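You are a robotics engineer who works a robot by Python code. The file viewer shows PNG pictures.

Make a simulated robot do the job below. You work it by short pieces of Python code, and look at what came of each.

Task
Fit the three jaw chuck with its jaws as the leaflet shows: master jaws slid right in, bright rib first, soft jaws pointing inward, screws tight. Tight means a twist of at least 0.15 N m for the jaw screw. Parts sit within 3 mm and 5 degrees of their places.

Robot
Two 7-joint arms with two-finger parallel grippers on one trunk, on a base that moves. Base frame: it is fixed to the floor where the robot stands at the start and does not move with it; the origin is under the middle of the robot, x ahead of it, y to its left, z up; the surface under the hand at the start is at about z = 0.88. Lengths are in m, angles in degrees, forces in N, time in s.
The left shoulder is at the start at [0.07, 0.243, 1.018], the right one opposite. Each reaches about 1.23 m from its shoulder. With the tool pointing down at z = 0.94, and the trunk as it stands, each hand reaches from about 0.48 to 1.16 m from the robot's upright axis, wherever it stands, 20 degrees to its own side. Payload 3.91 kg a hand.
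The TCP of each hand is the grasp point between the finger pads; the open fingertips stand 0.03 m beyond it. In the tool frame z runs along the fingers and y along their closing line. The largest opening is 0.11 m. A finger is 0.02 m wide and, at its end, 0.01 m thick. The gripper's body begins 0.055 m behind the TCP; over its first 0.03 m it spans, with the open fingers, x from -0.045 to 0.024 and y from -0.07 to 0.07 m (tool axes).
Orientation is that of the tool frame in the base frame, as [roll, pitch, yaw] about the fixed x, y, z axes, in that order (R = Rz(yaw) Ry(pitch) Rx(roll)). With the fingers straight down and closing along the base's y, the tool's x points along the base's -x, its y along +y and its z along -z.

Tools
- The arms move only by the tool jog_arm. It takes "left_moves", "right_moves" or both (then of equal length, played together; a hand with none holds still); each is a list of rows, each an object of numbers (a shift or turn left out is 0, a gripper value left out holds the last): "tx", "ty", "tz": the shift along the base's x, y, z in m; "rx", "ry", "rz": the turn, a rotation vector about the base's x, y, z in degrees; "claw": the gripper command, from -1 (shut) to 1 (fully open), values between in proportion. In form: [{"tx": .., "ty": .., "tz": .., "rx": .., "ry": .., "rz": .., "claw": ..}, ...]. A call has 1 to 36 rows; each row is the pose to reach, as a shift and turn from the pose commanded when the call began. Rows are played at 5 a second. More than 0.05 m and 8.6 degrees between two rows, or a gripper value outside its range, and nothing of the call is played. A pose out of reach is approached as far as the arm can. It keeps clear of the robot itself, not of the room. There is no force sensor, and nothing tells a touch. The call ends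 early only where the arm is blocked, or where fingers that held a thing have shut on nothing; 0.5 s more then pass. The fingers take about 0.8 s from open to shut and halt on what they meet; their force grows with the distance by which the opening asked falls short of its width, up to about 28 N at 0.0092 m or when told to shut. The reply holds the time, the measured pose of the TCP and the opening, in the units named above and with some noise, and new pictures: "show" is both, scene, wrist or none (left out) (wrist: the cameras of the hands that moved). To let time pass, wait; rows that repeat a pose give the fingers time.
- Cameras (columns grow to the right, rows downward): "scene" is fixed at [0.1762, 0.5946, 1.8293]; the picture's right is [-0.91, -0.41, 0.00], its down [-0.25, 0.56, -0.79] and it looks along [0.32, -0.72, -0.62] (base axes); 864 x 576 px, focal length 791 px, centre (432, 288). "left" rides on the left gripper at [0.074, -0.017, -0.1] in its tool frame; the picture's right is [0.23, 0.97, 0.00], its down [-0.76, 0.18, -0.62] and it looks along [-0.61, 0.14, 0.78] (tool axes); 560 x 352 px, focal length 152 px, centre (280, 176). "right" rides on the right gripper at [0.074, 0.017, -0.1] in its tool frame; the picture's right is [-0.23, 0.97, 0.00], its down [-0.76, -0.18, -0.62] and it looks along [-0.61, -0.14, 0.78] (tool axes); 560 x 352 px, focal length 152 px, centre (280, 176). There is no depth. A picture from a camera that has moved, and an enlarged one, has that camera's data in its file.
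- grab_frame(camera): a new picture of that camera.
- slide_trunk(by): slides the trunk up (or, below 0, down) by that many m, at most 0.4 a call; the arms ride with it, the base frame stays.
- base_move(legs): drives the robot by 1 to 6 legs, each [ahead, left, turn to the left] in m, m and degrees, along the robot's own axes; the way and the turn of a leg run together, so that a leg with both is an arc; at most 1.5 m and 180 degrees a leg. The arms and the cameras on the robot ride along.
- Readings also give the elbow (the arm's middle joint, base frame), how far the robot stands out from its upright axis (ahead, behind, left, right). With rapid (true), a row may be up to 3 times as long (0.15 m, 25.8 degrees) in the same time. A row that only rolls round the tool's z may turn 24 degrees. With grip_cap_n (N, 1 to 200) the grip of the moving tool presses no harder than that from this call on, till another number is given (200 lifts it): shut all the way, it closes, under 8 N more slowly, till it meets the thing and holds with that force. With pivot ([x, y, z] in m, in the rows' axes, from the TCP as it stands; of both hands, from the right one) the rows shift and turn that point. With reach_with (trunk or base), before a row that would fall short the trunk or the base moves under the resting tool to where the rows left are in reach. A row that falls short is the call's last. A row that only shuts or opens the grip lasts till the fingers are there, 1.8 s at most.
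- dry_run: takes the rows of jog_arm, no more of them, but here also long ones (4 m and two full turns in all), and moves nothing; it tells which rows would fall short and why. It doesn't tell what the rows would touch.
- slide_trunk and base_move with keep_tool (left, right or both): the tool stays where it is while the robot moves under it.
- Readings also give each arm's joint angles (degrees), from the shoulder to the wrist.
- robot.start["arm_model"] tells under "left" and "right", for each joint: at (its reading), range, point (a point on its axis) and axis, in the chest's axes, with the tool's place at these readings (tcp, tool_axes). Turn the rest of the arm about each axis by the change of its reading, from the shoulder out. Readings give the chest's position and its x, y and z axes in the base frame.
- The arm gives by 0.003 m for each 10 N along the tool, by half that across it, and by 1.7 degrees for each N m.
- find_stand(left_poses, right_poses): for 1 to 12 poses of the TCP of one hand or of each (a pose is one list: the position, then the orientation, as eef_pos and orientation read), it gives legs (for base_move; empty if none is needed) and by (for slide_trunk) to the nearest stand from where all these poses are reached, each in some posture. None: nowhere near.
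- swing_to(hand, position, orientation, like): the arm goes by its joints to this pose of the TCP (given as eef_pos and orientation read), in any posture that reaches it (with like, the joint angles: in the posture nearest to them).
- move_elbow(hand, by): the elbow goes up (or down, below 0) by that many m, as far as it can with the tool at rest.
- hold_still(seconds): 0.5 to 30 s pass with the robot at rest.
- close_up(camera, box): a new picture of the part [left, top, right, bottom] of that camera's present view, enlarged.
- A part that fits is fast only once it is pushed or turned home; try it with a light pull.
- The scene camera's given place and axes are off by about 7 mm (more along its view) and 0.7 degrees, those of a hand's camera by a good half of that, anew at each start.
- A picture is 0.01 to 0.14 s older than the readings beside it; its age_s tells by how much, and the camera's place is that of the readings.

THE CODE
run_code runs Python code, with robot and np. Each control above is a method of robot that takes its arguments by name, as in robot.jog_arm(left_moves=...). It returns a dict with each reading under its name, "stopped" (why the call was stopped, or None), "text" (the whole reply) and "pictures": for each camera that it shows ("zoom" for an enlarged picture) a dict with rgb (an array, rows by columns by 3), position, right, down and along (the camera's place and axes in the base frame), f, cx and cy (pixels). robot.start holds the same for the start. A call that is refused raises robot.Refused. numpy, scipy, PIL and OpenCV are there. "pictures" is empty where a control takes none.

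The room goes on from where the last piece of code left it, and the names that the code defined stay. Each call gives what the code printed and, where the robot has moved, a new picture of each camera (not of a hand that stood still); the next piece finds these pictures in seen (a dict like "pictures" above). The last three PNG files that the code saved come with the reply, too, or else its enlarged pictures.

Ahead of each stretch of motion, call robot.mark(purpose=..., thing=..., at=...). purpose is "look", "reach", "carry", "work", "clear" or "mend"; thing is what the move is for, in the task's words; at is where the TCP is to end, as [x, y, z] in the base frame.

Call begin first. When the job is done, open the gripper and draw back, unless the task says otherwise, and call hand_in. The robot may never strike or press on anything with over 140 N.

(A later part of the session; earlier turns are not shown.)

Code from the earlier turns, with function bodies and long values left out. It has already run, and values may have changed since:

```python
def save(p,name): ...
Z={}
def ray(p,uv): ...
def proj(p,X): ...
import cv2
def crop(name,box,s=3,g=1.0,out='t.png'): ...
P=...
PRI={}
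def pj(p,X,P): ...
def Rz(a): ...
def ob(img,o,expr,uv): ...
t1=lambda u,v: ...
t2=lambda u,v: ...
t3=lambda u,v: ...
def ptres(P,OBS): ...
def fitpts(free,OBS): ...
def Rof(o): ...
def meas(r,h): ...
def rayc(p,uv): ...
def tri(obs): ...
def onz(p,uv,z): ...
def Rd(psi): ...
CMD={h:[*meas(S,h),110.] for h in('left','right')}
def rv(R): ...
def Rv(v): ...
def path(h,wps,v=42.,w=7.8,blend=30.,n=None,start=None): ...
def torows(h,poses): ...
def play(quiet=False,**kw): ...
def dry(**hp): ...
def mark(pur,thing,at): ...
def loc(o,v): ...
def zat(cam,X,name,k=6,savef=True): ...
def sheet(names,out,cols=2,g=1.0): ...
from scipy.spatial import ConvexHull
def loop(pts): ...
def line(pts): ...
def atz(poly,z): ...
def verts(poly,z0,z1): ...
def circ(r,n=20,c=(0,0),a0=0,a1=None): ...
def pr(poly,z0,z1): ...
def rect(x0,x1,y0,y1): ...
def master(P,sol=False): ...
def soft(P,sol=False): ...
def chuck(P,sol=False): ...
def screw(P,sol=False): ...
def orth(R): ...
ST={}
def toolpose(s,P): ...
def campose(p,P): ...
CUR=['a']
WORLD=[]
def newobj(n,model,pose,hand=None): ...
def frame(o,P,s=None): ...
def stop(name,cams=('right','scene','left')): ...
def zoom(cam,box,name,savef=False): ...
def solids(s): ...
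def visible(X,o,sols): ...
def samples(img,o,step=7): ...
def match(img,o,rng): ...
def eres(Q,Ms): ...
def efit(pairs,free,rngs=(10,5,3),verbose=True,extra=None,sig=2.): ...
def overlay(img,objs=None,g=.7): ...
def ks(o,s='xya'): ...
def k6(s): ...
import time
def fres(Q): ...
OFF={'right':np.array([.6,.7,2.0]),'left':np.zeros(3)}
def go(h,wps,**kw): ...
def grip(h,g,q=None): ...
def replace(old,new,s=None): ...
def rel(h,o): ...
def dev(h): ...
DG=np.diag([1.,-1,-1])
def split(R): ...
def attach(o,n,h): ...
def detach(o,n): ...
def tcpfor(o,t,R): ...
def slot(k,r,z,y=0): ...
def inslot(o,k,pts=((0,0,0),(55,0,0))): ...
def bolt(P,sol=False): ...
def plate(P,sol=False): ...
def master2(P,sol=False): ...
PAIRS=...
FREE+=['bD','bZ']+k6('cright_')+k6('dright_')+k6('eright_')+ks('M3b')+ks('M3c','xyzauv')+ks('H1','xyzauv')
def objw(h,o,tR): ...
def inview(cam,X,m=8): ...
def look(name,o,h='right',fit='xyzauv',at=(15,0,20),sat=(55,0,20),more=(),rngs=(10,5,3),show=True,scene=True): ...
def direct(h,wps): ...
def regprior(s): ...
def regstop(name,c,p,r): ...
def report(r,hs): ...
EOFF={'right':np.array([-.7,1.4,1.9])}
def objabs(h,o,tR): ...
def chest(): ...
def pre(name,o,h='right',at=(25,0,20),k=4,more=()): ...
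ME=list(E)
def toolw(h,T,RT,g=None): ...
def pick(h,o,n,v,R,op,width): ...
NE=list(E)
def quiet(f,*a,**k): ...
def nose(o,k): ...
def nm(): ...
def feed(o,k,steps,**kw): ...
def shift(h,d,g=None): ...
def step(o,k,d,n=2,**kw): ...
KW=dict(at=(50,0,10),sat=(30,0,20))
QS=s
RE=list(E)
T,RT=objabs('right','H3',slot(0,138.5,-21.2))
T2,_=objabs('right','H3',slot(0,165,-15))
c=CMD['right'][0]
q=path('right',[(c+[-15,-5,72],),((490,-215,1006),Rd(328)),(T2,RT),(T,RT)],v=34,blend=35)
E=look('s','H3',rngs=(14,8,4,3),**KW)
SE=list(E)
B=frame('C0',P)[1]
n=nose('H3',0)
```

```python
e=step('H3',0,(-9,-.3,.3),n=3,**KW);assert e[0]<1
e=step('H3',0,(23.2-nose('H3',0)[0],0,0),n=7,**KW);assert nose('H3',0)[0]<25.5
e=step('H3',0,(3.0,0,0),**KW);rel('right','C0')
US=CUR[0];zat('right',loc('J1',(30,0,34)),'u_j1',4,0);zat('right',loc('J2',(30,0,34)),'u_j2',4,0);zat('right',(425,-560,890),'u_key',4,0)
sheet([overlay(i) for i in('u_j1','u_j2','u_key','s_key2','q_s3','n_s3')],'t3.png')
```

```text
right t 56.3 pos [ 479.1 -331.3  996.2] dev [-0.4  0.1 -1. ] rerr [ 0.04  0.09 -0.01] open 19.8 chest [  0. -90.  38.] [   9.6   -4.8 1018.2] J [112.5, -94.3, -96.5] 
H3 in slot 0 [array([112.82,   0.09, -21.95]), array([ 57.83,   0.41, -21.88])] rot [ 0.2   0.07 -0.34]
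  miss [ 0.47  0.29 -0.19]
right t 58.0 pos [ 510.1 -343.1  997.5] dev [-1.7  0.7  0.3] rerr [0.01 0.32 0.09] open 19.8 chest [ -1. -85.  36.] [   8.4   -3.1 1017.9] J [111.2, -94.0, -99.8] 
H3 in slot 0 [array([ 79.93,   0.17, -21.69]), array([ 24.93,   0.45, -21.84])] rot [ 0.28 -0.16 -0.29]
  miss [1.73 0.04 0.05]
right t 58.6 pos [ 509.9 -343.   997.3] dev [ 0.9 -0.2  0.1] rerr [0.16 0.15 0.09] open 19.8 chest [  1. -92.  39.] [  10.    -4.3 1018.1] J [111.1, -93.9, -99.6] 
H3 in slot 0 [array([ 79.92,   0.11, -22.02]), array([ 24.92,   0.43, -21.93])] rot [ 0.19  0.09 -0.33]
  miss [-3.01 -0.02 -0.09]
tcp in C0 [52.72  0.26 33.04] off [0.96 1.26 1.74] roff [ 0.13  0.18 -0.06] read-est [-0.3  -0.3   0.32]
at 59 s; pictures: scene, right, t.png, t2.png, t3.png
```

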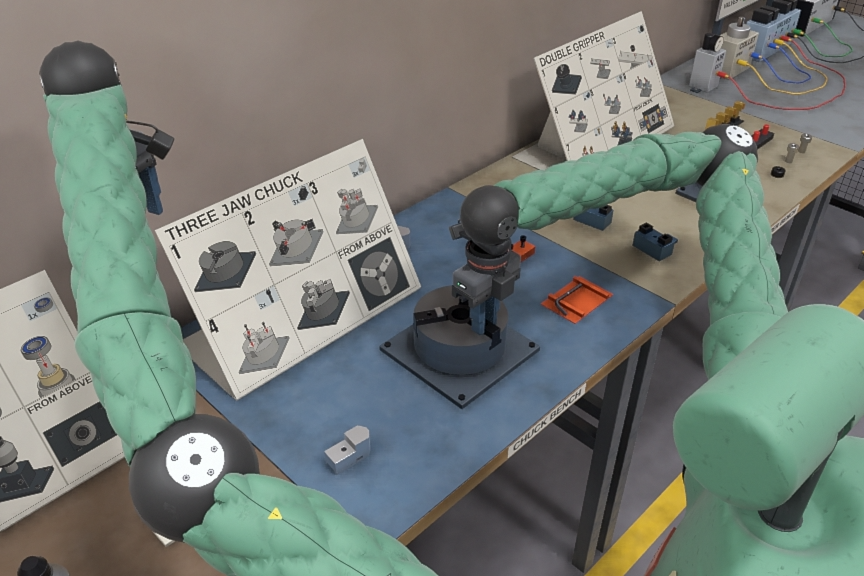

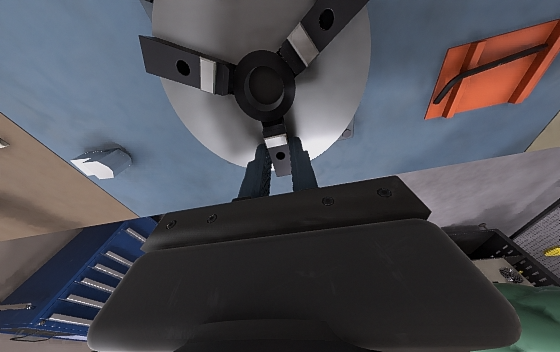

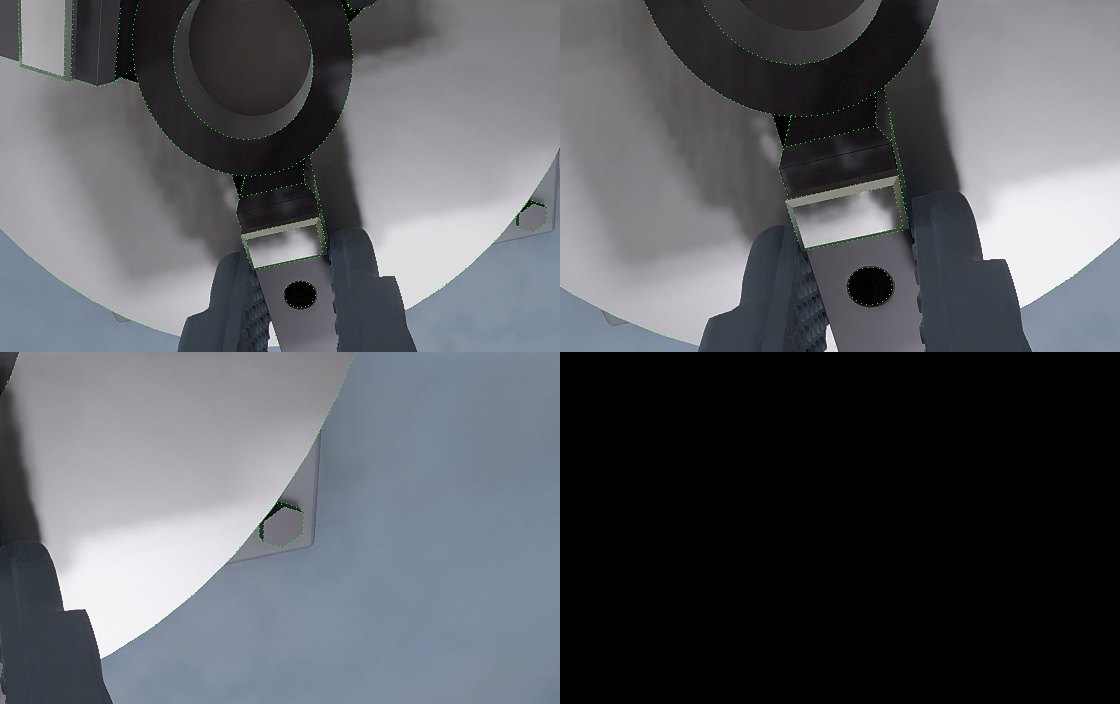

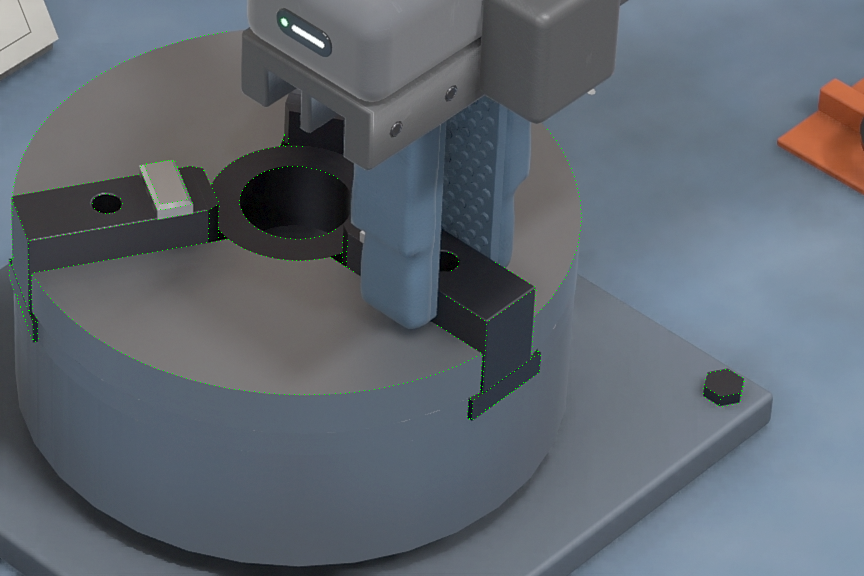

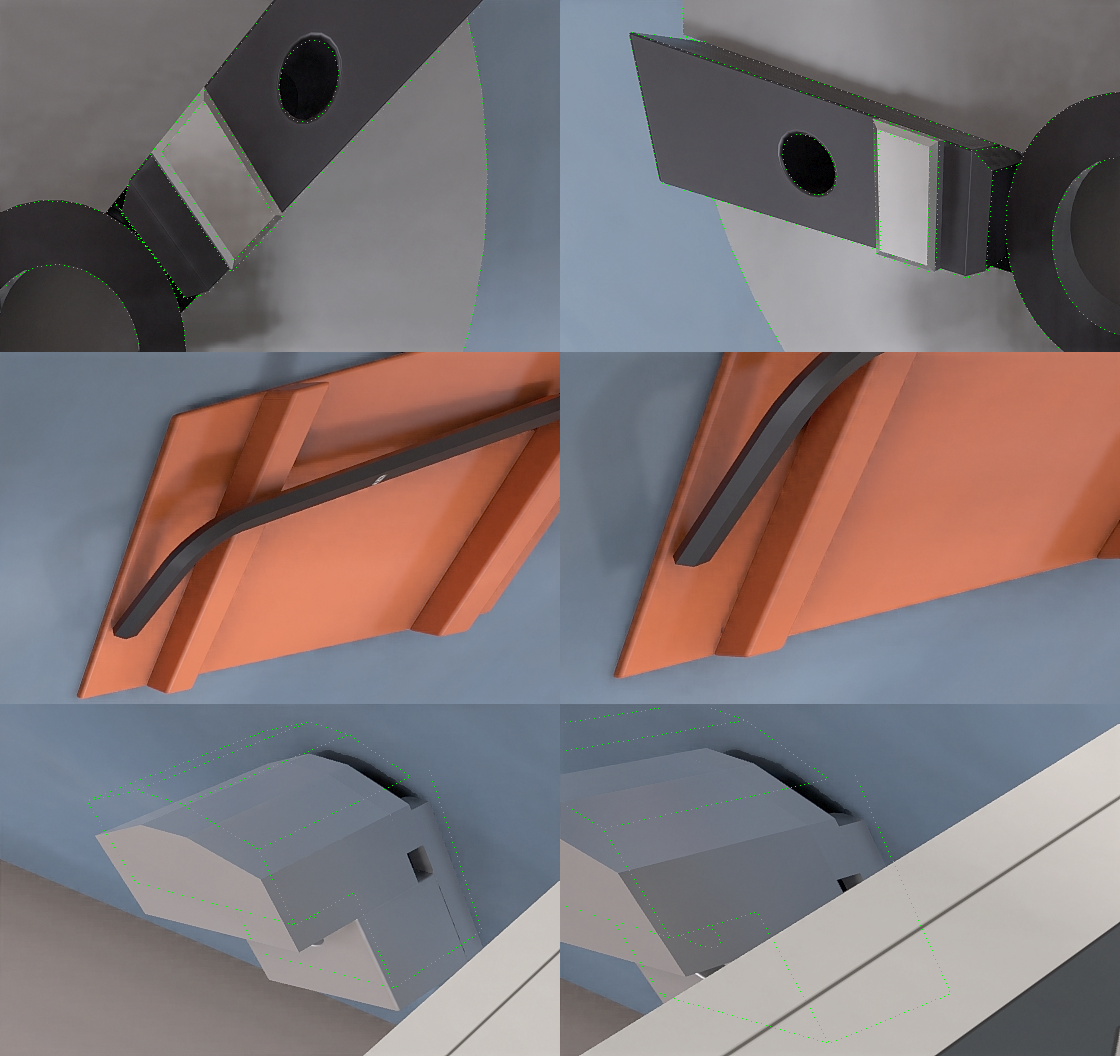

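```python
detach('H3','J3')
mark('clear','master jaw',CMD['right'][0]+[0,0,35])
r=play(right=grip('right',44,[shift('right',frame('C0',P)[1]@[-1.3,0,0])]))
OFF['right']=np.array([.1,1.4,1.8])
c=CMD['right'][0]+OFF['right'];g=loc('S1',(35,0,41));mark('reach','soft jaw',g)
q=go('right',[(c+[0,0,42],Rd(333),48),(g+[-5,-15,100],Rd(P['S1a']+8),56),(g+[0,0,40],Rd(P['S1a']))],v=36,blend=25);dry(right=q)
r=play(right=q)
E=pre('v','S1',at=(35,0,25),k=3.5);VE=list(E)
zat('scene',loc('c',(0,0,0)),'v_c',5,0);sheet([overlay('v_c')],'t2.png',1)
```

```text
right t 59.5 pos [ 510.5 -343.1  997.6] dev [0.3 0.1 0.4] rerr [0.2  0.24 0.09] open 43.9 chest [  0. -91.  38.] [   9.9   -4.2 1018.1] J [111.2, -93.9, -99.7] 
16 every row is in reach
right t 63.1 pos [618.1 -73.4 960. ] dev [-1.  -0.2 -1.1] rerr [-0.04  0.13 -0.02] open 55.1 chest [   0. -108.   18.] [  10.5   -1.9 1017.3] J [116.8, -69.9, 10.4] 
vright_0=3.32±0.16, vright_1=-0.56±0.18, vright_2=-0.35±0.42, vright_3=0.05±0.09, vright_4=0.03±0.09, vright_5=-0.02±0.10, S1x=635.14±0.10, S1y=-42.09±0.09, S1a=-117.40±0.17
[('v_m', 'S1', 171, 0.25), ('v_s', 'S1', 172, 0.28)]
moved [ 0.07 -0.04 -0.22]
tcp in S1 [34.48  1.26 80.62] off [1.41 1.3  1.42] roff [-0.08  0.03  0.03] read-est [-2.29 -0.11 -0.72]
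at 63 s; pictures: scene, right, t.png, t2.png
```

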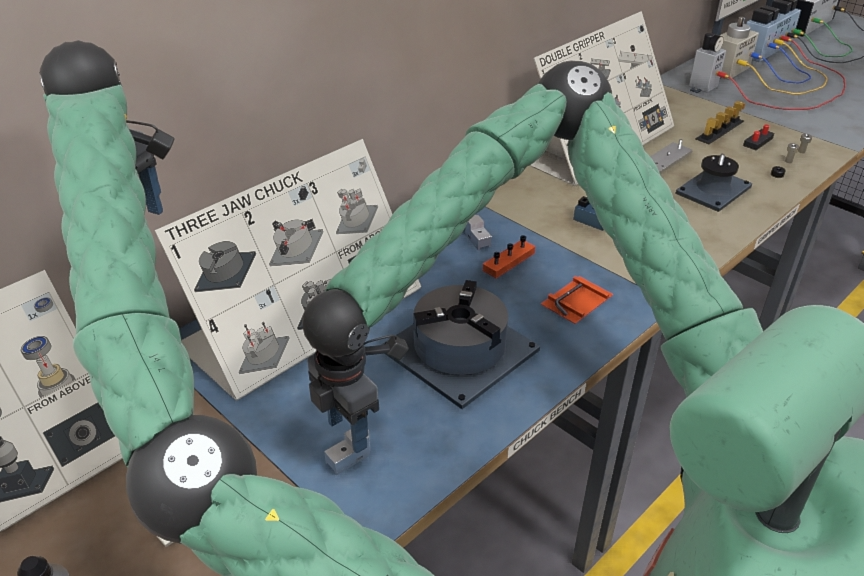

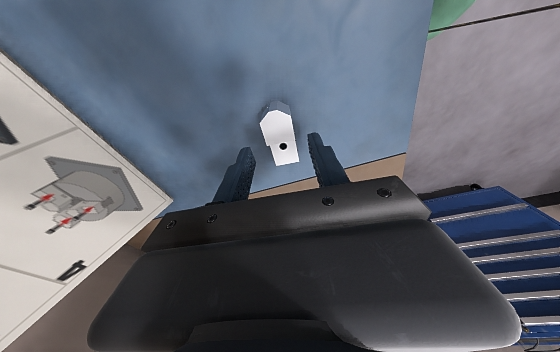

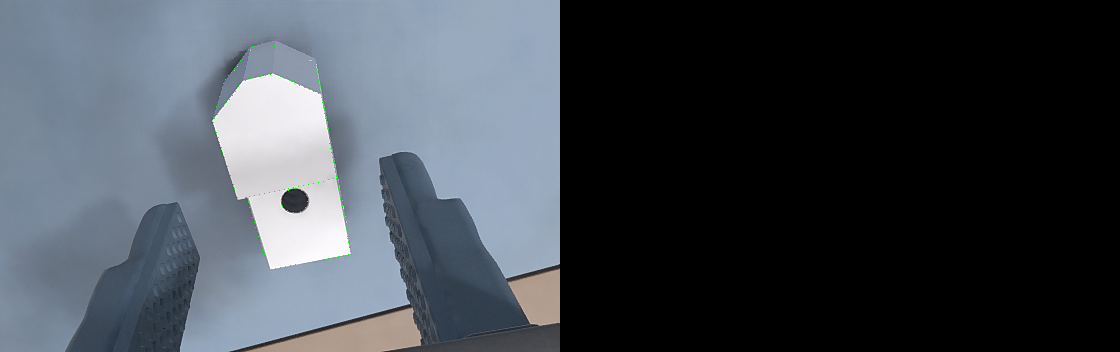

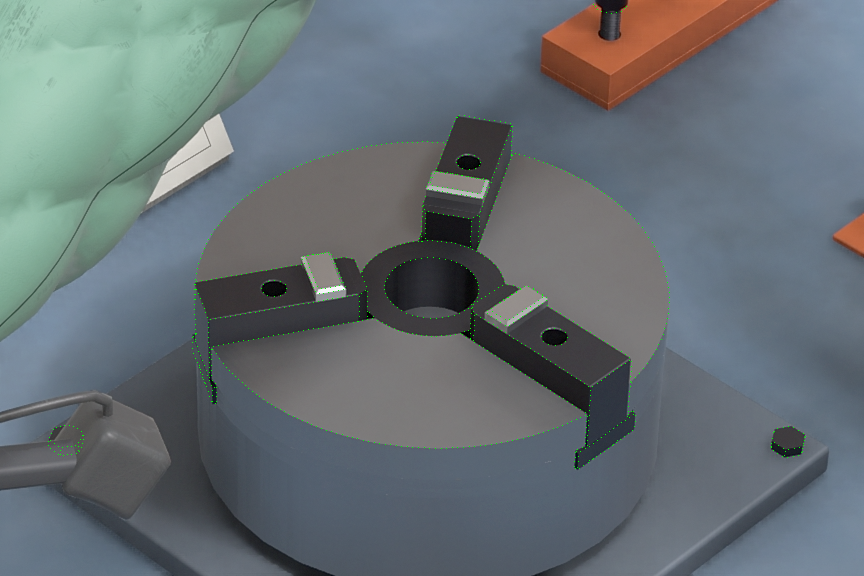

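```python
for k in list(PRI):
    if k[0]=='H':PRI.pop(k)
for j in('J1','J2','J3'):P[j+'u']=P[j+'v']=0.
P['S3x']+=6
efit([('q_s3','S3'),('e_s3','S3')],ks('S3'),(30,20,10,5,3))
Z['q_s3']['mask']=lambda U:U[:,1]<330-(U[:,0]-400)*.85
Z['v_c']['mask']=lambda U:U[:,0]>180
G=PAIRS+ME+NE+RE+SE+VE+[('v_c',j) for j in('J1','J2','J3','c')]+[('q_j1','J1'),('q_j1','c'),('q_c','c'),(QS+'_m','c'),(QS+'_b1','C0'),('u_j1','J1'),('u_j2','J2'),('u_j1','c'),('u_j2','c'),(US+'_m','c'),('q_s3','S3'),('e_s3','S3'),('n_s1','S1'),('s_s1','S1')]
GF=FREE+sum([k6(s+'right_') for s in('m','n','r','s','v',QS,US)],[])+ks('H2','xyzauv')+ks('H3','xyzauv')+ks('S3')+sum([ks(j,'xyza') for j in('J1','J2','J3')],[])
t0=time.time();efit(G,GF,(3,),extra=fres);print(time.time()-t0)
inslot('J1',1);inslot('J2',2);inslot('J3',0)
for s in('a','c','d','e','m','n','r','s','v'):
    t,R=toolpose(s+'right',P);print(s,(t-ST[s+'right']['cmd'][0]).round(2),(ST[s+'right']['read'][0]-t).round(2),(ST[s+'right']['t']-t).round(2))
```

```text
S3x=839.06±0.05, S3y=-599.61±0.07, S3a=181.32±0.11
[('q_s3', 'S3', 241, 0.56), ('e_s3', 'S3', 161, 0.26)]
zt=880.22±0.61, cx=558.91±0.25, cy=-361.28±0.24, cz=964.13±0.61, ca=159.03±0.04, fw=9.66±0.10, fy=1.14±0.16, fz=30.11±0.48, M1x=576.61±0.29, M1y=-145.34±0.26, M1a=-120.46±0.13, M2x=748.52±0.34, M2y=-67.85±0.29, M2a=-58.48±0.10, M3x=644.78±0.29, M3y=-552.80±0.27, M3a=2.14±0.16, S1x=634.44±0.33, S1y=-41.93±0.26, S1a=-117.16±0.10, S2x=630.33±0.33, S2y=-666.90±0.29, S2a=-42.45±0.10, scene0=-9.36±0.83, scene1=-1.41±0.68, scene2=7.32±0.58, scene3=-0.23±0.02, scene4=0.21±0.03, scene5=0.01±0.03, right0=1.05±0.16, right1=5.06±0.35, right2=-2.97±0.51, right3=-0.01±0.04, right4=-0.39±0.04, right5=0.24±0.04, left0=-4.21±0.65, left1=0.38±0.65, left2=-0.60±0.74, left3=0.02±0.21, left4=-0.13±0.21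, left5=-0.05±0.15, 0right_0=-0.95±0.36, 0right_1=-0.38±0.36, 0right_2=0.24±0.31, 0right_3=-0.05±0.05, 0right_4=0.09±0.05, 0right_5=-0.07±0.04, 0left_0=0.04±0.57, 0left_1=0.66±0.56, 0left_2=0.81±0.54, 0left_3=0.06±0.10, 0left_4=-0.01±0.10, 0left_5=-0.04±0.10, aright_0=-1.19±0.31, aright_1=-0.23±0.30, aright_2=0.65±0.27, aright_3=0.07±0.07, aright_4=-0.01±0.08, aright_5=-0.11±0.05, bD=89.06±0.04, bZ=-68.09±0.09, cright_0=-1.53±0.31, cright_1=0.12±0.30, cright_2=-0.70±0.29, cright_3=-0.01±0.07, cright_4=-0.00±0.09, cright_5=-0.01±0.06, dright_0=-1.04±0.30, dright_1=0.13±0.29, dright_2=-0.03±0.29, dright_3=-0.02±0.08, dright_4=0.08±0.09, dright_5=-0.10±0.05, eright_0=1.02±0.28, eright_1=0.20±0.30, eright_2=-0.32±0.29, eright_3=-0.05±0.07, eright_4=-0.01±0.06, eright_5=0.06±0.05, M3bx=620.96±0.29, M3by=-547.31±0.29, M3ba=7.32±0.20, M3cx=620.79±0.31, M3cy=-546.85±0.30, M3cz=880.57±0.65, M3ca=7.17±0.30, M3cu=-0.35±0.33, M3cv=0.34±0.26, H1x=29.34±0.54, H1y=-0.08±0.19, H1z=54.78±0.80, H1a=-180.52±0.23, H1u=-0.32±0.25, H1v=0.82±0.74, mright_0=1.24±0.28, mright_1=1.67±0.26, mright_2=-0.43±0.29, mright_3=0.03±0.08, mright_4=-0.08±0.07, mright_5=0.01±0.04, nright_0=1.23±0.26, nright_1=-1.16±0.24, nright_2=0.35±0.27, nright_3=0.04±0.05, nright_4=-0.04±0.06, nright_5=0.04±0.04, rright_0=1.36±0.35, rright_1=-0.24±0.34, rright_2=-0.62±0.44, rright_3=-0.03±0.09, rright_4=-0.10±0.09, rright_5=0.02±0.09, sright_0=2.04±0.32, sright_1=1.23±0.30, sright_2=-0.42±0.27, sright_3=0.07±0.05, sright_4=-0.07±0.06, sright_5=0.02±0.04, vright_0=2.72±0.33, vright_1=-0.54±0.29, vright_2=-0.26±0.45, vright_3=0.05±0.09, vright_4=0.04±0.09, vright_5=0.01±0.09, p9right_0=-0.11±0.25, p9right_1=-0.70±0.24, p9right_2=-1.12±0.25, p9right_3=-0.11±0.05, p9right_4=-0.03±0.05, p9right_5=-0.03±0.04, p18right_0=0.68±0.32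, p18right_1=1.29±0.29, p18right_2=-0.96±0.25, p18right_3=-0.02±0.06, p18right_4=-0.08±0.07, p18right_5=0.08±0.05, H2x=-25.80±0.19, H2y=-0.07±0.20, H2z=54.27±0.61, H2a=0.01±0.18, H2u=0.17±0.15, H2v=-0.15±0.13, H3x=-27.07±0.20, H3y=-0.22±0.21, H3z=55.10±0.62, H3a=-0.40±0.21, H3u=-0.22±0.15, H3v=-0.32±0.16, S3x=838.52±0.42, S3y=-598.99±0.40, S3a=181.48±0.11, J1x=571.92±0.26, J1y=-440.31±0.24, J1z=942.06±0.62, J1a=99.07±0.09, J2x=620.99±0.26, J2y=-310.49±0.25, J2z=942.02±0.61, J2a=-141.03±0.11, J3x=484.61±1.17, J3y=-333.09±3.40, J3z=941.55±3.12, J3a=-21.36±0.38
[('s_chuck', 'c', 514, 0.25), ('r_chuck2', 'c', 349, 0.15), ('s_left2', 'M1', 248, 0.19), ('s_left', 'M2', 268, 0.17), ('s_left', 'S1', 226, 0.19), ('s_scr', 'M3', 179, 0.27), ('s_scr', 'S2', 135, 0.29), ('r_scr2', 'M3', 132, 0.16), ('r_scr2', 'S2', 93, 0.16), ('r_left', 'M1', 125, 0.14), ('r_left', 'M2', 89, 0.37), ('r_left', 'S1', 78, 0.24), ('a_m3', 'M3', 281, 0.33), ('a_s2', 'S2', 220, 0.16), ('e_sb2', 'C0', 56, 0.3), ('e_sb1', 'C0', 54, 0.26), ('r_chuck', 'C0', 46, 0.14), ('r_scr2', 'C0', 22, 0.1), ('a_pl', 'C0', 53, 0.26), ('c_m3', 'C0', 26, 0.46), ('c_s2', 'S2', 176, 0.16), ('c_m3', 'M3b', 219, 0.32), ('c_s', 'M3b', 128, 0.2), ('d_s2', 'S2', 174, 0.18), ('d_m3', 'M3c', 142, 0.16), ('d_s', 'M3c', 126, 0.21), ('d_m3', 'C0', 30, 0.26), ('e_s', 'c', 379, 0.19), ('e_m', 'H1', 64, 0.2), ('e_s', 'H1', 146, 0.17), ('e_m', 'C0', 22, 0.22), ('e_c4', 'C0', 34, 0.15), ('e_c3', 'c', 28, 0.31), ('e_c4', 'c', 16, 0.22), ('e_c3', 'H1', 26, 0.17), ('m_m', 'M1', 243, 0.11), ('m_s', 'M1', 139, 0.24), ('m_b0', 'C0', 63, 0.24), ('m_b1', 'C0', 51, 0.22), ('n_m', 'H2', 169, 0.13), ('n_m', 'c', 119, 0.19), ('n_m', 'C0', 16, 0.34), ('n_n', 'H2', 241, 0.14), ('n_n', 'c', 90, 0.24), ('n_n', 'C0', 21, 0.31), ('n_b1', 'C0', 47, 0.16), ('n_b1',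 'c', 55, 0.39), ('n_b3', 'C0', 22, 0.26), ('n_b3', 'c', 96, 0.27), ('n_s', 'H2', 174, 0.19), ('r_m', 'M2', 258, 0.15), ('r_s', 'M2', 267, 0.17), ('s_m', 'H3', 162, 0.22), ('s_m', 'c', 120, 0.21), ('s_m', 'C0', 54, 0.09), ('s_n', 'H3', 236, 0.25), ('s_n', 'c', 85, 0.27), ('s_b0', 'C0', 46, 0.26), ('s_b0', 'c', 55, 0.26), ('s_b1', 'C0', 38, 0.11), ('s_b1', 'c', 84, 0.19), ('s_s', 'H3', 142, 0.37), ('v_m', 'S1', 171, 0.32), ('v_s', 'S1', 172, 0.25), ('v_c', 'J1', 117, 0.3), ('v_c', 'J2', 145, 0.17), ('v_c', 'J3', 146, 0.15), ('v_c', 'c', 319, 0.18), ('q_j1', 'J1', 276, 0.23), ('q_j1', 'c', 159, 0.21), ('q_c', 'c', 216, 0.23), ('p9_m', 'c', 193, 0.2), ('p9_b1', 'C0', 46, 0.24), ('u_j1', 'J1', 282, 0.17), ('u_j2', 'J2', 283, 0.3), ('u_j1', 'c', 117, 0.24), ('u_j2', 'c', 152, 0.21), ('p18_m', 'c', 178, 0.21), ('q_s3', 'S3', 240, 0.12), ('e_s3', 'S3', 160, 0.17), ('n_s1', 'S1', 129, 0.15), ('s_s1', 'S1', 221, 0.5)]
7.835162401199341
J1 in slot 1 [array([ 80.09,   0.45, -22.07]), array([ 25.09,   0.4 , -22.07])] rot [0.   0.   0.04]
J2 in slot 2 [array([ 80.21,   0.36, -22.11]), array([ 25.21,   0.42, -22.11])] rot [ 0.    0.   -0.06]
J3 in slot 0 [array([ 79.46,   0.27, -22.57]), array([ 24.46,   0.64, -22.57])] rot [ 0.    0.   -0.39]
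a [-0.39  0.22  2.32] [ 1.3   0.92 -0.06] [ 1.19  0.23 -0.65]
c [-1.82  0.99  2.95] [ 1.4  -0.34 -0.69] [ 1.53 -0.12  0.7 ]
d [-1.56  0.88  2.42] [ 1.25  0.07 -0.56] [ 1.04 -0.13  0.03]
e [-0.98  1.39  1.13] [ 1.15 -0.84 -0.33] [-1.02 -0.2   0.32]
m [0.12 1.79 2.96] [-1.82 -0.25 -0.66] [-1.24 -1.67  0.43]
n [0.37 1.6  1.63] [-0.09  0.32 -0.08] [-1.23  1.16 -0.35]
r [0.51 1.2  1.36] [-1.09  1.42 -0.56] [-1.36  0.24  0.62]
s [-0.81  1.73  1.09] [ 0.37 -0.52  0.56] [-2.04 -1.23  0.42]
v [0.81 1.33 1.5 ] [-1.7  -0.14 -0.81] [-2.72  0.54  0.26]
at 63 s; pictures: none, as the robot has not moved
```

```python
t,R=slot(0,80.05,-22.05,.35);P.update(J3x=t[0],J3y=t[1],J3z=t[2],J3a=P['ca']-180)
def on(j,v):return loc(j,v),Rz(P[j+'a'])
def relto(o,j,pts=((0,0,0),(42,0,0))):
    t,R=frame(o,P);a,B=frame(j,P);out=[B.T@(t+R@np.array(v,float)-a)-v for v in pts];print(o,'on',j,[x.round(2) for x in out],'rot',rv(B.T@R).round(2));return out[-1]
pick('right','S1','G1',(35,0,41),Rd(P['S1a']),48,30)
EOFF['right']=np.array([.2,1.4,1.8])
T,RT=objabs('right','G1',on('J2',(0,0,41)));c=CMD['right'][0]
mark('carry','soft jaw',tcpfor('G1',*on('J2',(0,0,28.7)))[0])
q=path('right',[(c+[0,-5,125],),(T+[0,4,26],RT),(T,RT)],v=34,blend=45)
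r=play(right=q)
KS=dict(at=(60,0,10),sat=(35,0,10))
E=look('w','G1',rngs=(14,8,4,3),more=('J1','J2','J3'),**KS);relto('G1','J2');rel('right','J2')
```

```text
right t 64.6 pos [617.3 -73.1 920.7] dev [-0.5 -0.1 -0.8] rerr [-0.12  0.18  0.11] open 48.9 chest [   0. -107.   16.] [  10.3   -1.6 1017. ] J [113.3, -67.9, 12.2] 
right t 65.5 pos [617.1 -73.4 920.2] dev [-0.7 -0.4 -1.3] rerr [0.14 0.04 0.01] open 29.8 chest [   0. -108.   18.] [  10.5   -1.8 1016.9] J [113.1, -67.6, 12.3] 
right t 68.8 pos [ 591.8 -334.  1023.7] dev [-1.9 -1.5 -0.3] rerr [-0.03  0.36 -0.17] open 29.8 chest [ -1. -96.  36.] [  10.2   -3.9 1018.1] J [114.7, -86.9, 13.9] 
wright_0=0.26±0.08, wright_1=-0.19±0.07, wright_2=-0.08±0.08, wright_3=-0.08±0.05, wright_4=-0.01±0.05, wright_5=0.05±0.03, G1x=-35.35±0.09, G1y=0.01±0.12, G1z=41.34±0.16, G1a=-0.07±0.12, G1u=-0.05±0.12, G1v=-0.22±0.12
[('w_m', 'G1', 118, 0.13), ('w_m', 'c', 172, 0.15), ('w_m', 'J1', 107, 0.17), ('w_m', 'J3', 18, 0.89), ('w_n', 'G1', 168, 0.2), ('w_n', 'c', 42, 0.23), ('w_b1', 'C0', 41, 0.2), ('w_b1', 'c', 51, 0.23), ('w_b2', 'C0', 20, 0.1), ('w_b2', 'c', 67, 0.21), ('w_s', 'G1', 136, 0.26)]
G1 on J2 [array([ 1.17, -0.51, 39.74]), array([ 1.17, -0.59, 40.1 ])] rot [-0.21 -0.48 -0.11]
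tcp in J2 [36.33 -0.41 81.25] off [-1.09  0.88  1.05] roff [-0.04  0.3  -0.04] read-est [-0.69 -0.98  0.43]
at 69 s; pictures: scene, right, t.png, t2.png
```

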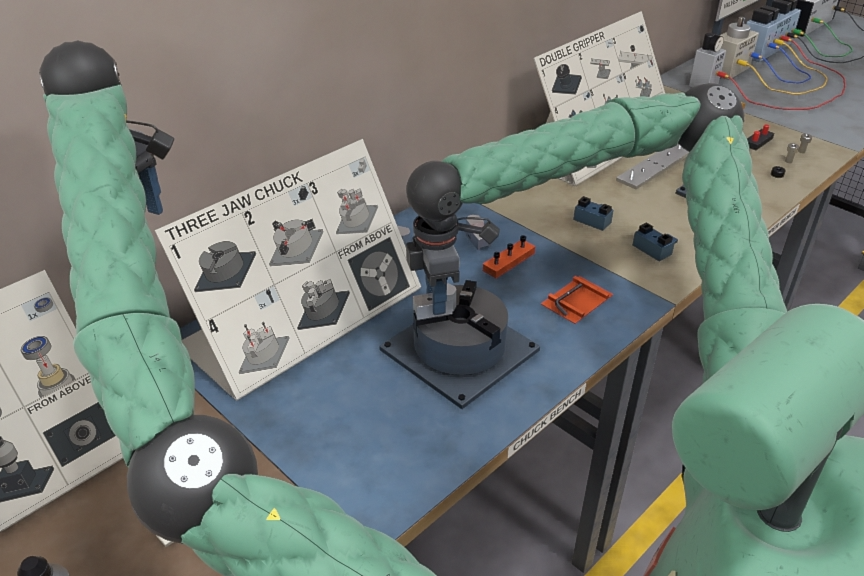

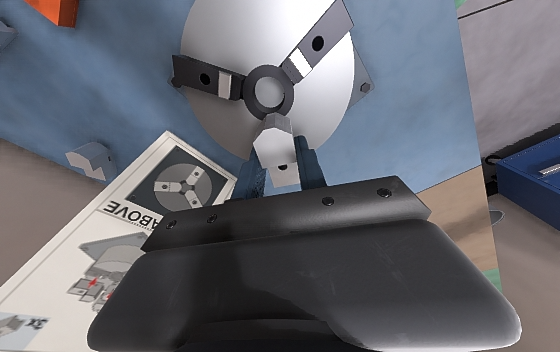

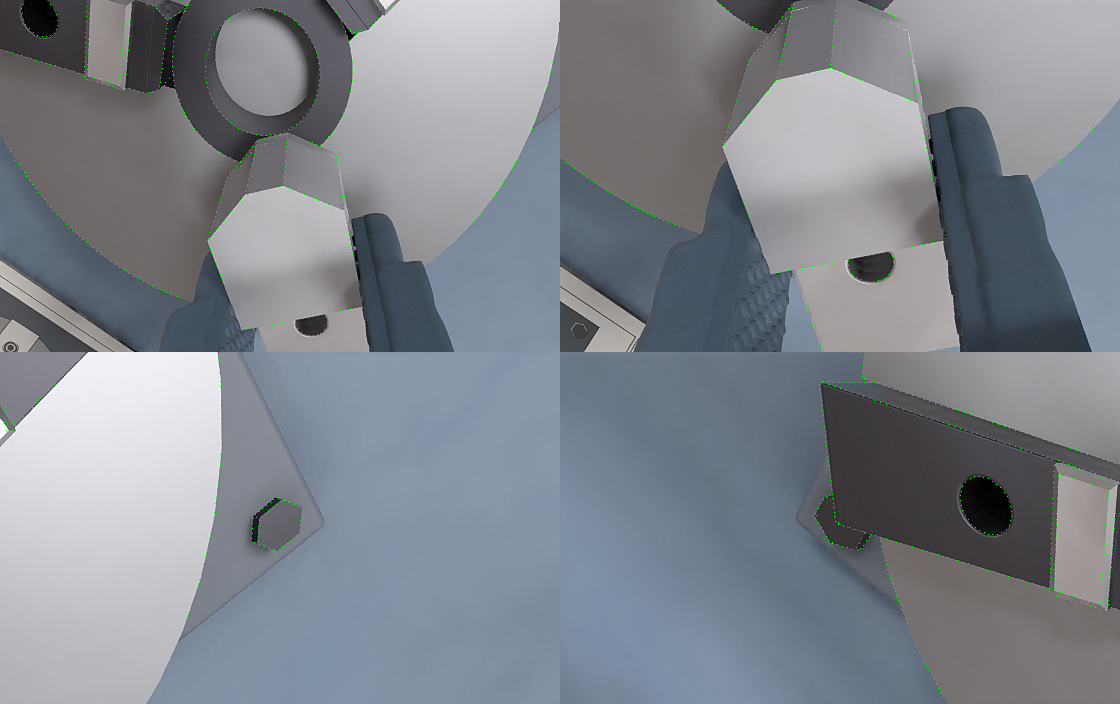

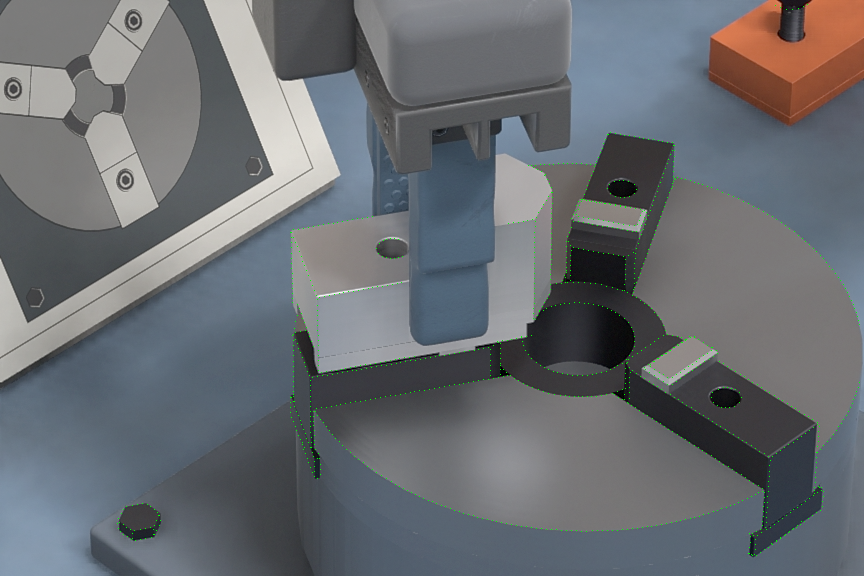

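```python
KS['more']=('J1','J2','J3')
def down(o,j,d,n=3,**kw):
    B=Rz(P[j+'a']);e0=quiet(relto,o,j);d=np.array(d,float)
    fz={1:[1],2:[.35,1],3:[.15,.6,1],4:[.1,.4,.8,1]}[n];fx=([1] if n==1 else [.8]+[1]*(n-1))
    play(right=[shift('right',B@(d*[a,a,b])) for a,b in zip(fx,fz)])
    quiet(look,nm(),o,**kw);e=relto(o,j);print('  miss',(e-e0-d).round(2));return e,e-e0-d
e,m=down('G1','J2',(-.9,.5,-4.6),**KS)
if m[2]<1 and np.abs(e[:2]).max()<.8:e,m=down('G1','J2',(-.7*e[0],-.7*e[1],31.3-e[2]),**KS)
```

```text
right t 69.7 pos [ 593.1 -332.8 1018.1] dev [-1.6 -0.5 -1.3] rerr [-0.03  0.36  0.03] open 29.8 chest [  0. -96.  37.] [  10.2   -3.9 1018.1] J [114.4, -86.4, 14.0] 
G1 on J2 [array([-0.52, -0.29, 35.58]), array([-0.53, -0.39, 35.87])] rot [-0.2  -0.4  -0.14]
  miss [-0.8  -0.31  0.38]
right t 70.8 pos [ 592.9 -332.7 1013.6] dev [-1.7  0.1 -1.2] rerr [-0.03  0.36  0.03] open 29.8 chest [  0. -96.  36.] [  10.1   -3.9 1018.1] J [114.0, -86.1, 14.0] 
G1 on J2 [array([-0.33, -0.11, 30.82]), array([-0.34, -0.23, 31.13])] rot [-0.24 -0.42 -0.16]
  miss [-0.18 -0.11 -0.17]
at 71 s; pictures: scene, right, t.png, t2.png
```

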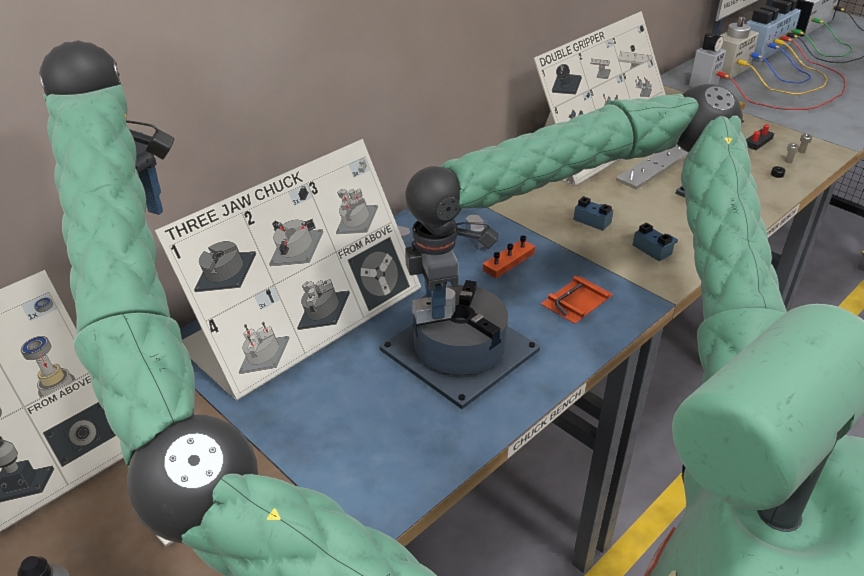

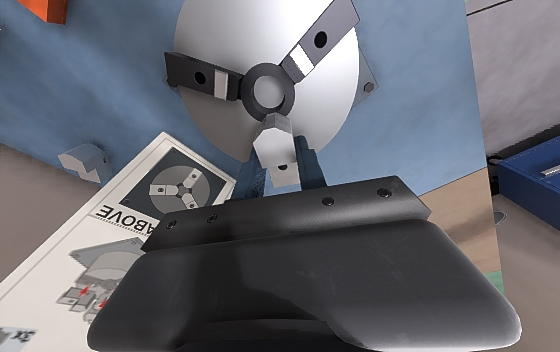

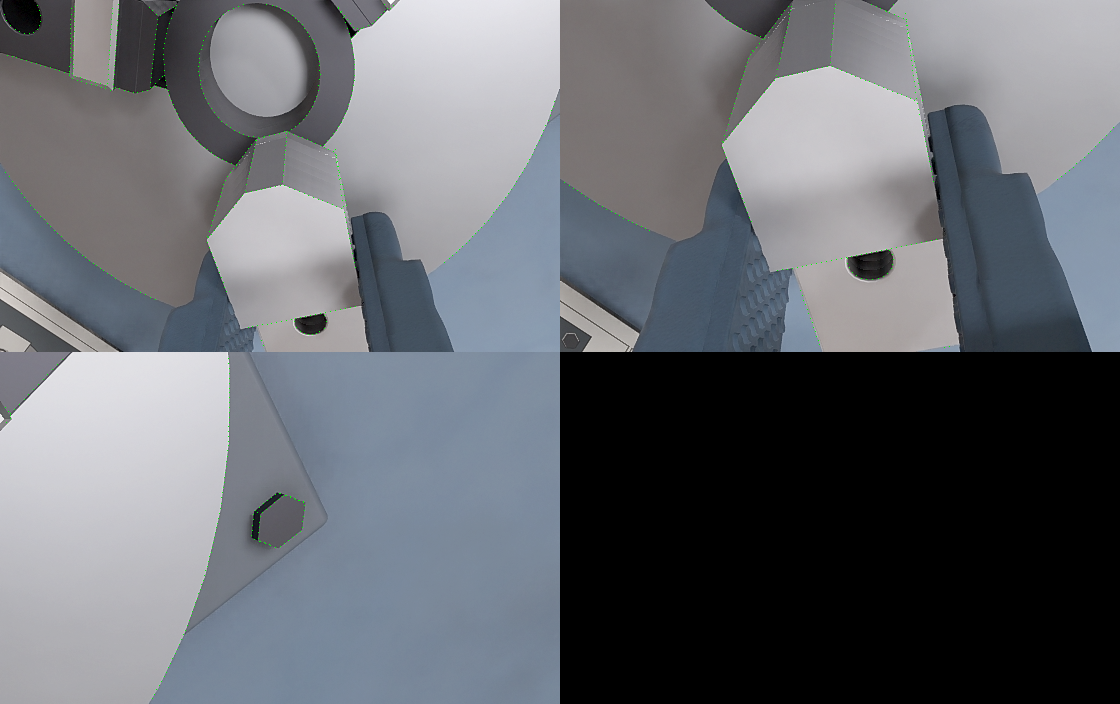

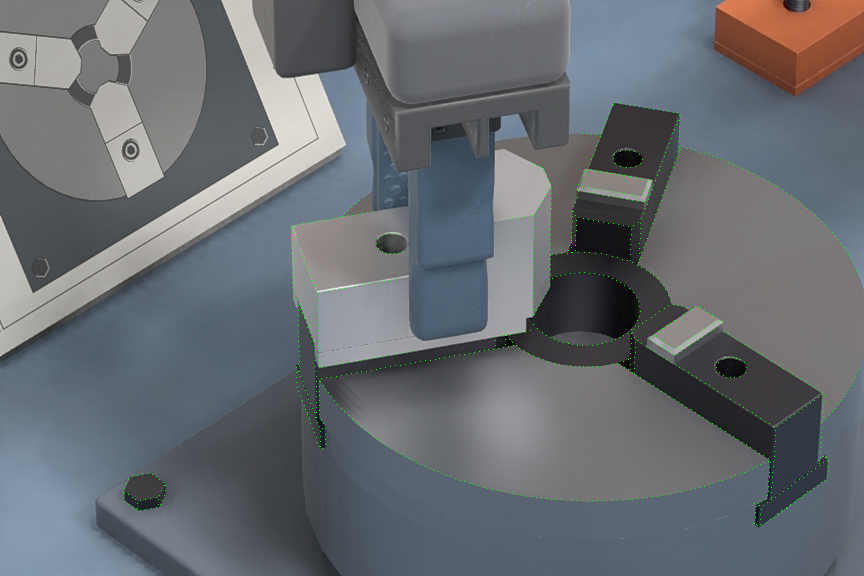

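```python
mark('work','soft jaw',tcpfor('G1',*on('J2',(0,0,28.7)))[0])
e,m=down('G1','J2',(.2,.15,25.2-e[2]),**KS)
assert e[2]<29.3
e,m=down('G1','J2',(0,0,5.0),n=2,**KS)
```

```text
right t 71.5 pos [ 593.8 -331.8 1011.9] dev [-0.7  1.2  3. ] rerr [ 0.14 -0.01  0.03] open 29.8 chest [  0. -89.  34.] [   8.4   -3.3 1017.6] J [113.7, -85.7, 13.9] 
G1 on J2 [array([-0.22,  0.41, 28.95]), array([-0.22,  0.35, 29.03])] rot [-0.18 -0.11 -0.08]
  miss [-0.09  0.43  3.83]
right t 72.4 pos [ 594.7 -331.8 1012.3] dev [ 0.2  1.2 -1.6] rerr [0.03 0.28 0.03] open 29.8 chest [  1. -97.  36.] [   9.8   -3.5 1017.5] J [114.0, -85.9, 14.0] 
G1 on J2 [array([-0.39,  0.02, 29.38]), array([-0.39, -0.08, 29.71])] rot [-0.25 -0.45 -0.14]
  miss [-0.17 -0.42 -4.32]
at 72 s; pictures: scene, t.png, t2.png
```

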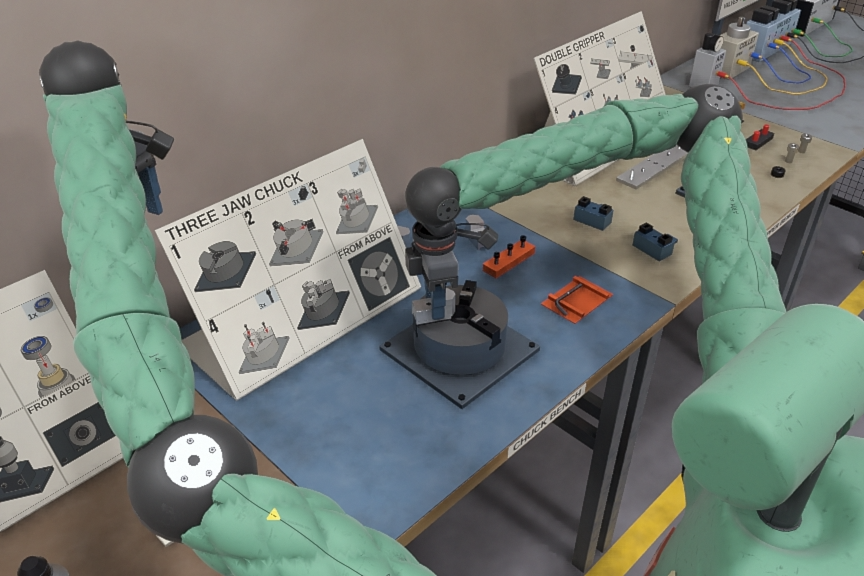

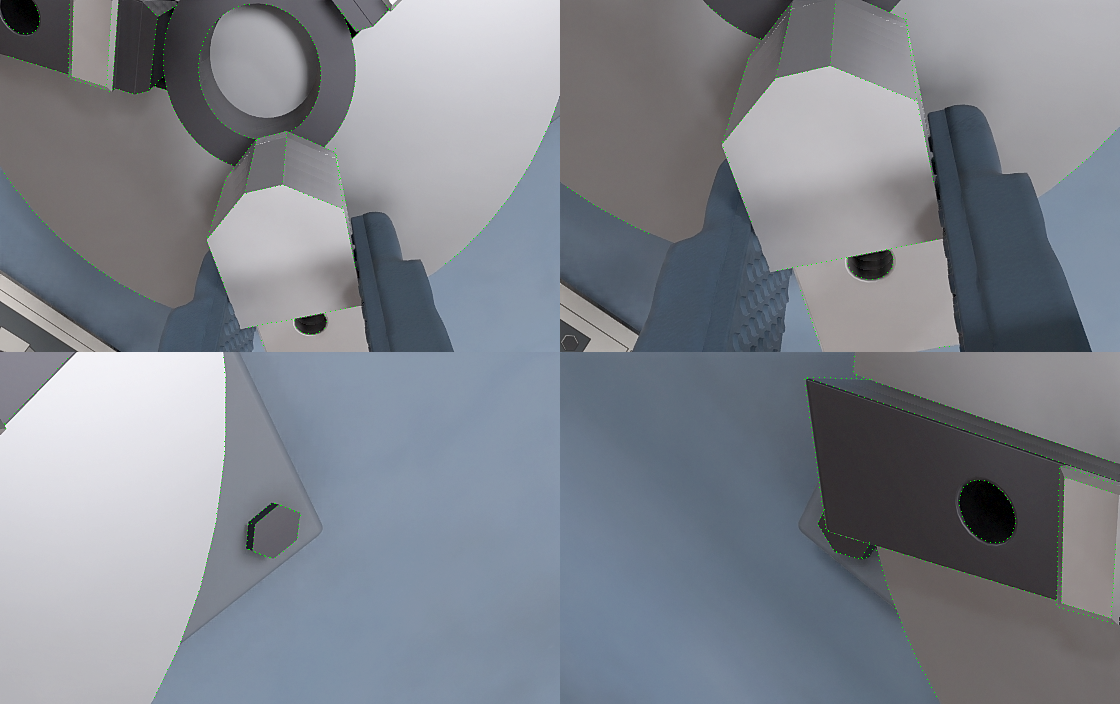

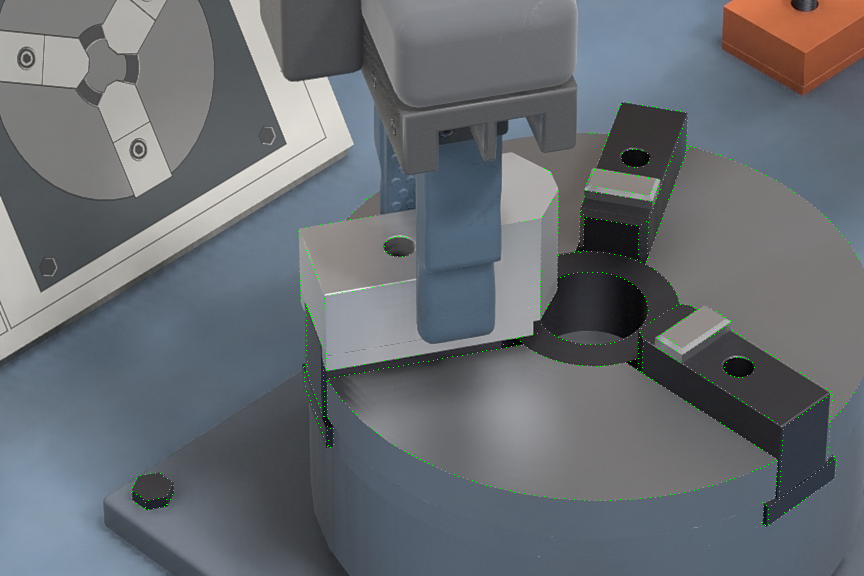

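```python
c0=tri([('e_s',(120,301)),('e_c1',(229,26))]);print(c0)
print('back',onz('eright',(21,69),P['zt']),onz('e_s3',(104,345),P['zt']))
nb=Rz(P['ca']+180)@[0,1,0];o,d=rayc('b_w',(217,93));top=o+d*((c0[0]-o)@nb)/(d@nb);print('top',top)
def drawpts(img,X,col=(255,0,0),g=.8):
    im=((Z[img]['rgb']/255.)**g*255).astype(np.uint8).copy()
    for e in X:
        u=pj(img,e,P);cv2.line(im,tuple(int(a) for a in u[0]),tuple(int(a) for a in u[1]),col,1)
    return im
def boxe(x0,x1,y0,y1,z0,z1):r=rect(x0,x1,y0,y1);return np.vstack([loop(atz(r,z0)),loop(atz(r,z1)),verts(r,z0,z1)])
HB=np.vstack([boxe(-24,24,-52,52,-112,-55),boxe(-45,-24,-18,18,-112,-65),loop(atz(circ(40,24),-115)),loop(atz(circ(40,24),-145)),loop(atz(circ(45,24),-190)),loop(atz(circ(45,24),0)[:,[0,2,1]]+[0,0,-190]),boxe(58,105,-5,42,-132,-85)])
t,R=toolpose('bright',P);a=drawpts('b_w',HB@R.T+t);t,R=toolpose('0right',P);b=drawpts('s_rh2',HB@R.T+t);sheet([a,b],'t.png',1)
```

```text
(array([ 692.92, -491.65,  886.01]), [0.41, 0.41])
back [ 877.01 -560.09  880.22] [ 877.27 -560.13  880.22]
top [ 833.3528 -545.4735 1145.0311]
at 72 s; pictures: t.png
```

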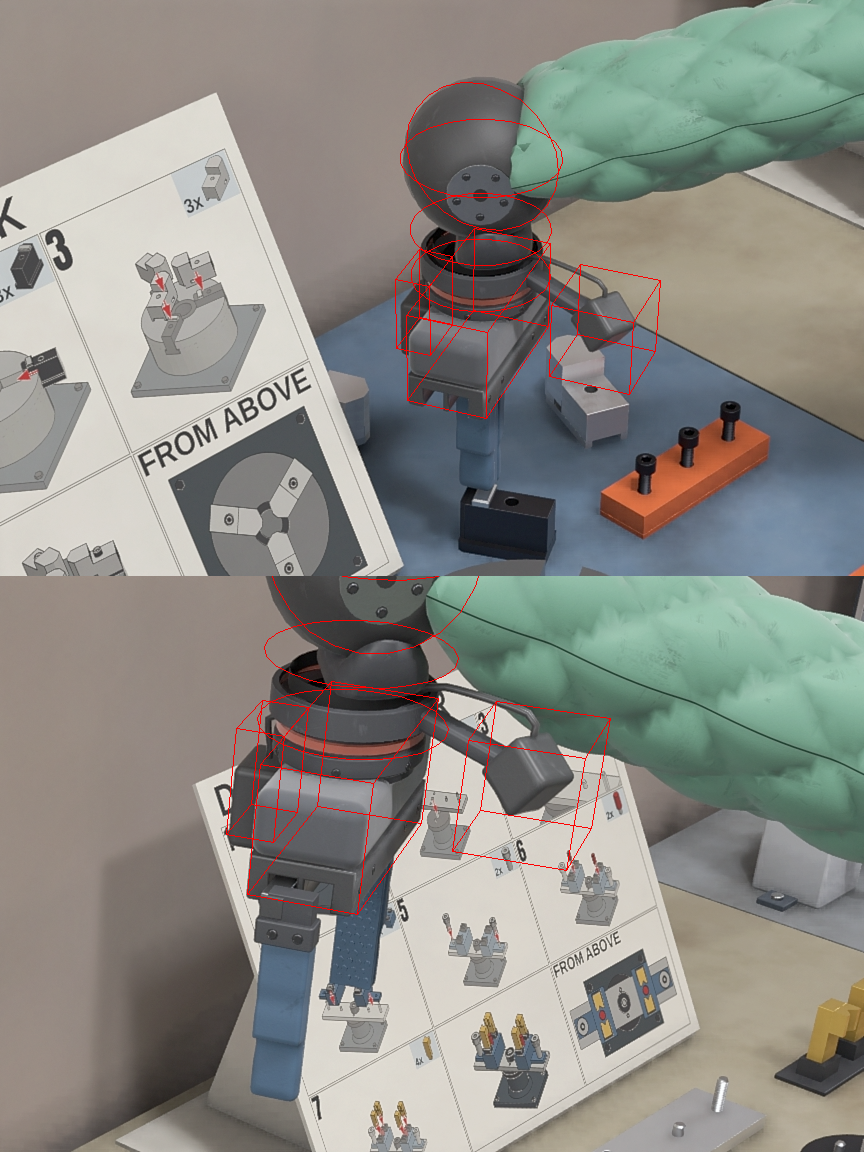

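```python
LF=np.array([[690,-490.5,880],[692.9,-491.7,886],[833.4,-545.5,1145],[842,-548.8,1145],[880,-563,880]]);LF=np.vstack([LF,LF+nb*425]);LFE=ConvexHull(LF).equations
HP=np.vstack([HB[:,0]+(HB[:,1]-HB[:,0])*f for f in np.linspace(0,1,8,endpoint=False)])
def handpts(h,t,R,g):
    F=np.vstack([boxe(-11,11,-g/2-12,g/2+12,3,30),boxe(-12,12,-g/2-18,g/2+18,-55,3)]);F=np.vstack([F[:,0],F.mean(1)])
    return np.vstack([HP*[1,1 if h=='right' else -1,1],F])@R.T+t
def clear(h,q,E=None):
    E=LFE if E is None else E
    return np.array([(handpts(h,t+OFF[h],R,max(g,30))@E[:,:3].T+E[:,3]).max(1).min() for t,R,g in q]).round()
def Rt(psi,tilt):return Rz(psi)@Rv([0,tilt,0])@DG
r=play(right=grip('right',50,[shift('right',(0,0,-2.5)),shift('right',(0,0,-4.5)),shift('right',(0,0,-2.3))]))
t,R=on('J2',(-.2,.1,28.95));newobj('F2',soft,(*t,P['J2a'],0,0));WORLD[WORLD.index('G1')]='F2'
c=CMD['right'][0]+OFF['right'];g=loc('S3',(50,0,39));R3=Rt(P['S3a'],18);mark('reach','soft jaw',g)
q=go('right',[(c+[0,0,62],None,52),(g-R3[:,2]*135+[-25,0,0],R3,56),(g-R3[:,2]*44,R3)],v=36,blend=30);print(clear('right',q),clear('right',go('right',[(g,R3,48)],start=q[-1])));dry(right=q)
assert clear('right',q).min()>14
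r=play(right=q)
stop('x');zat('right',loc('S3',(35,0,25)),'x_m',3.5,0);zat('right',loc('S2',(35,0,25)),'x_s2',3.5,0);zat('scene',loc('c',(0,0,20)),'x_c',6,0)
efit([('x_m','S3')],k6('xright_'),(14,8,4,3));rel('right','S3')
efit([('x_c','F2')],ks('F2'),(4,3));relto('F2','J2')
sheet([overlay('x_m'),overlay('x_s2')],'t.png');sheet([overlay('x_c')],'t2.png',1)
```

```text
right t 73.7 pos [ 594.  -332.3 1010.7] dev [-0.5  0.7 -0.9] rerr [ 0.06 -0.08 -0.07] open 49.7 chest [  0. -96.  34.] [   9.6   -3.4 1017.6] J [113.6, -85.5, 14.1] 
[148. 158. 164. 143. 120.  97.  74.  51.  46.  37.  39.  34.  28.  23.  22.] [21. 20. 18. 17.]
15 every row is in reach
right t 77.2 pos [ 773.9 -602.2  960.1] dev [-1.  -1.6 -1. ] rerr [-0.   -0.    0.42] open 56.0 chest [  0. -97.  46.] [  10.6   -4.5 1017.4] J [97.5, -71.7, 20.5] 
xright_0=-0.96±0.33, xright_1=0.44±0.12, xright_2=-0.22±0.39, xright_3=-0.01±0.09, xright_4=0.01±0.09, xright_5=0.14±0.09
[('x_m', 'S3', 154, 0.21)]
tcp in S3 [65.49  1.37 80.15] off [-1.75 -0.02  1.1 ] roff [ 0.03 -0.01  0.32] read-est [ 0.81 -0.15 -0.27]
F2x=621.51±0.10, F2y=-310.24±0.13, F2a=-141.12±0.23
[('x_c', 'F2', 213, 0.17)]
F2 on J2 [array([-0.56,  0.13, 28.95]), array([-0.56,  0.06, 28.95])] rot [ 0.    0.   -0.09]
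at 77 s; pictures: scene, right, t.png, t2.png
```

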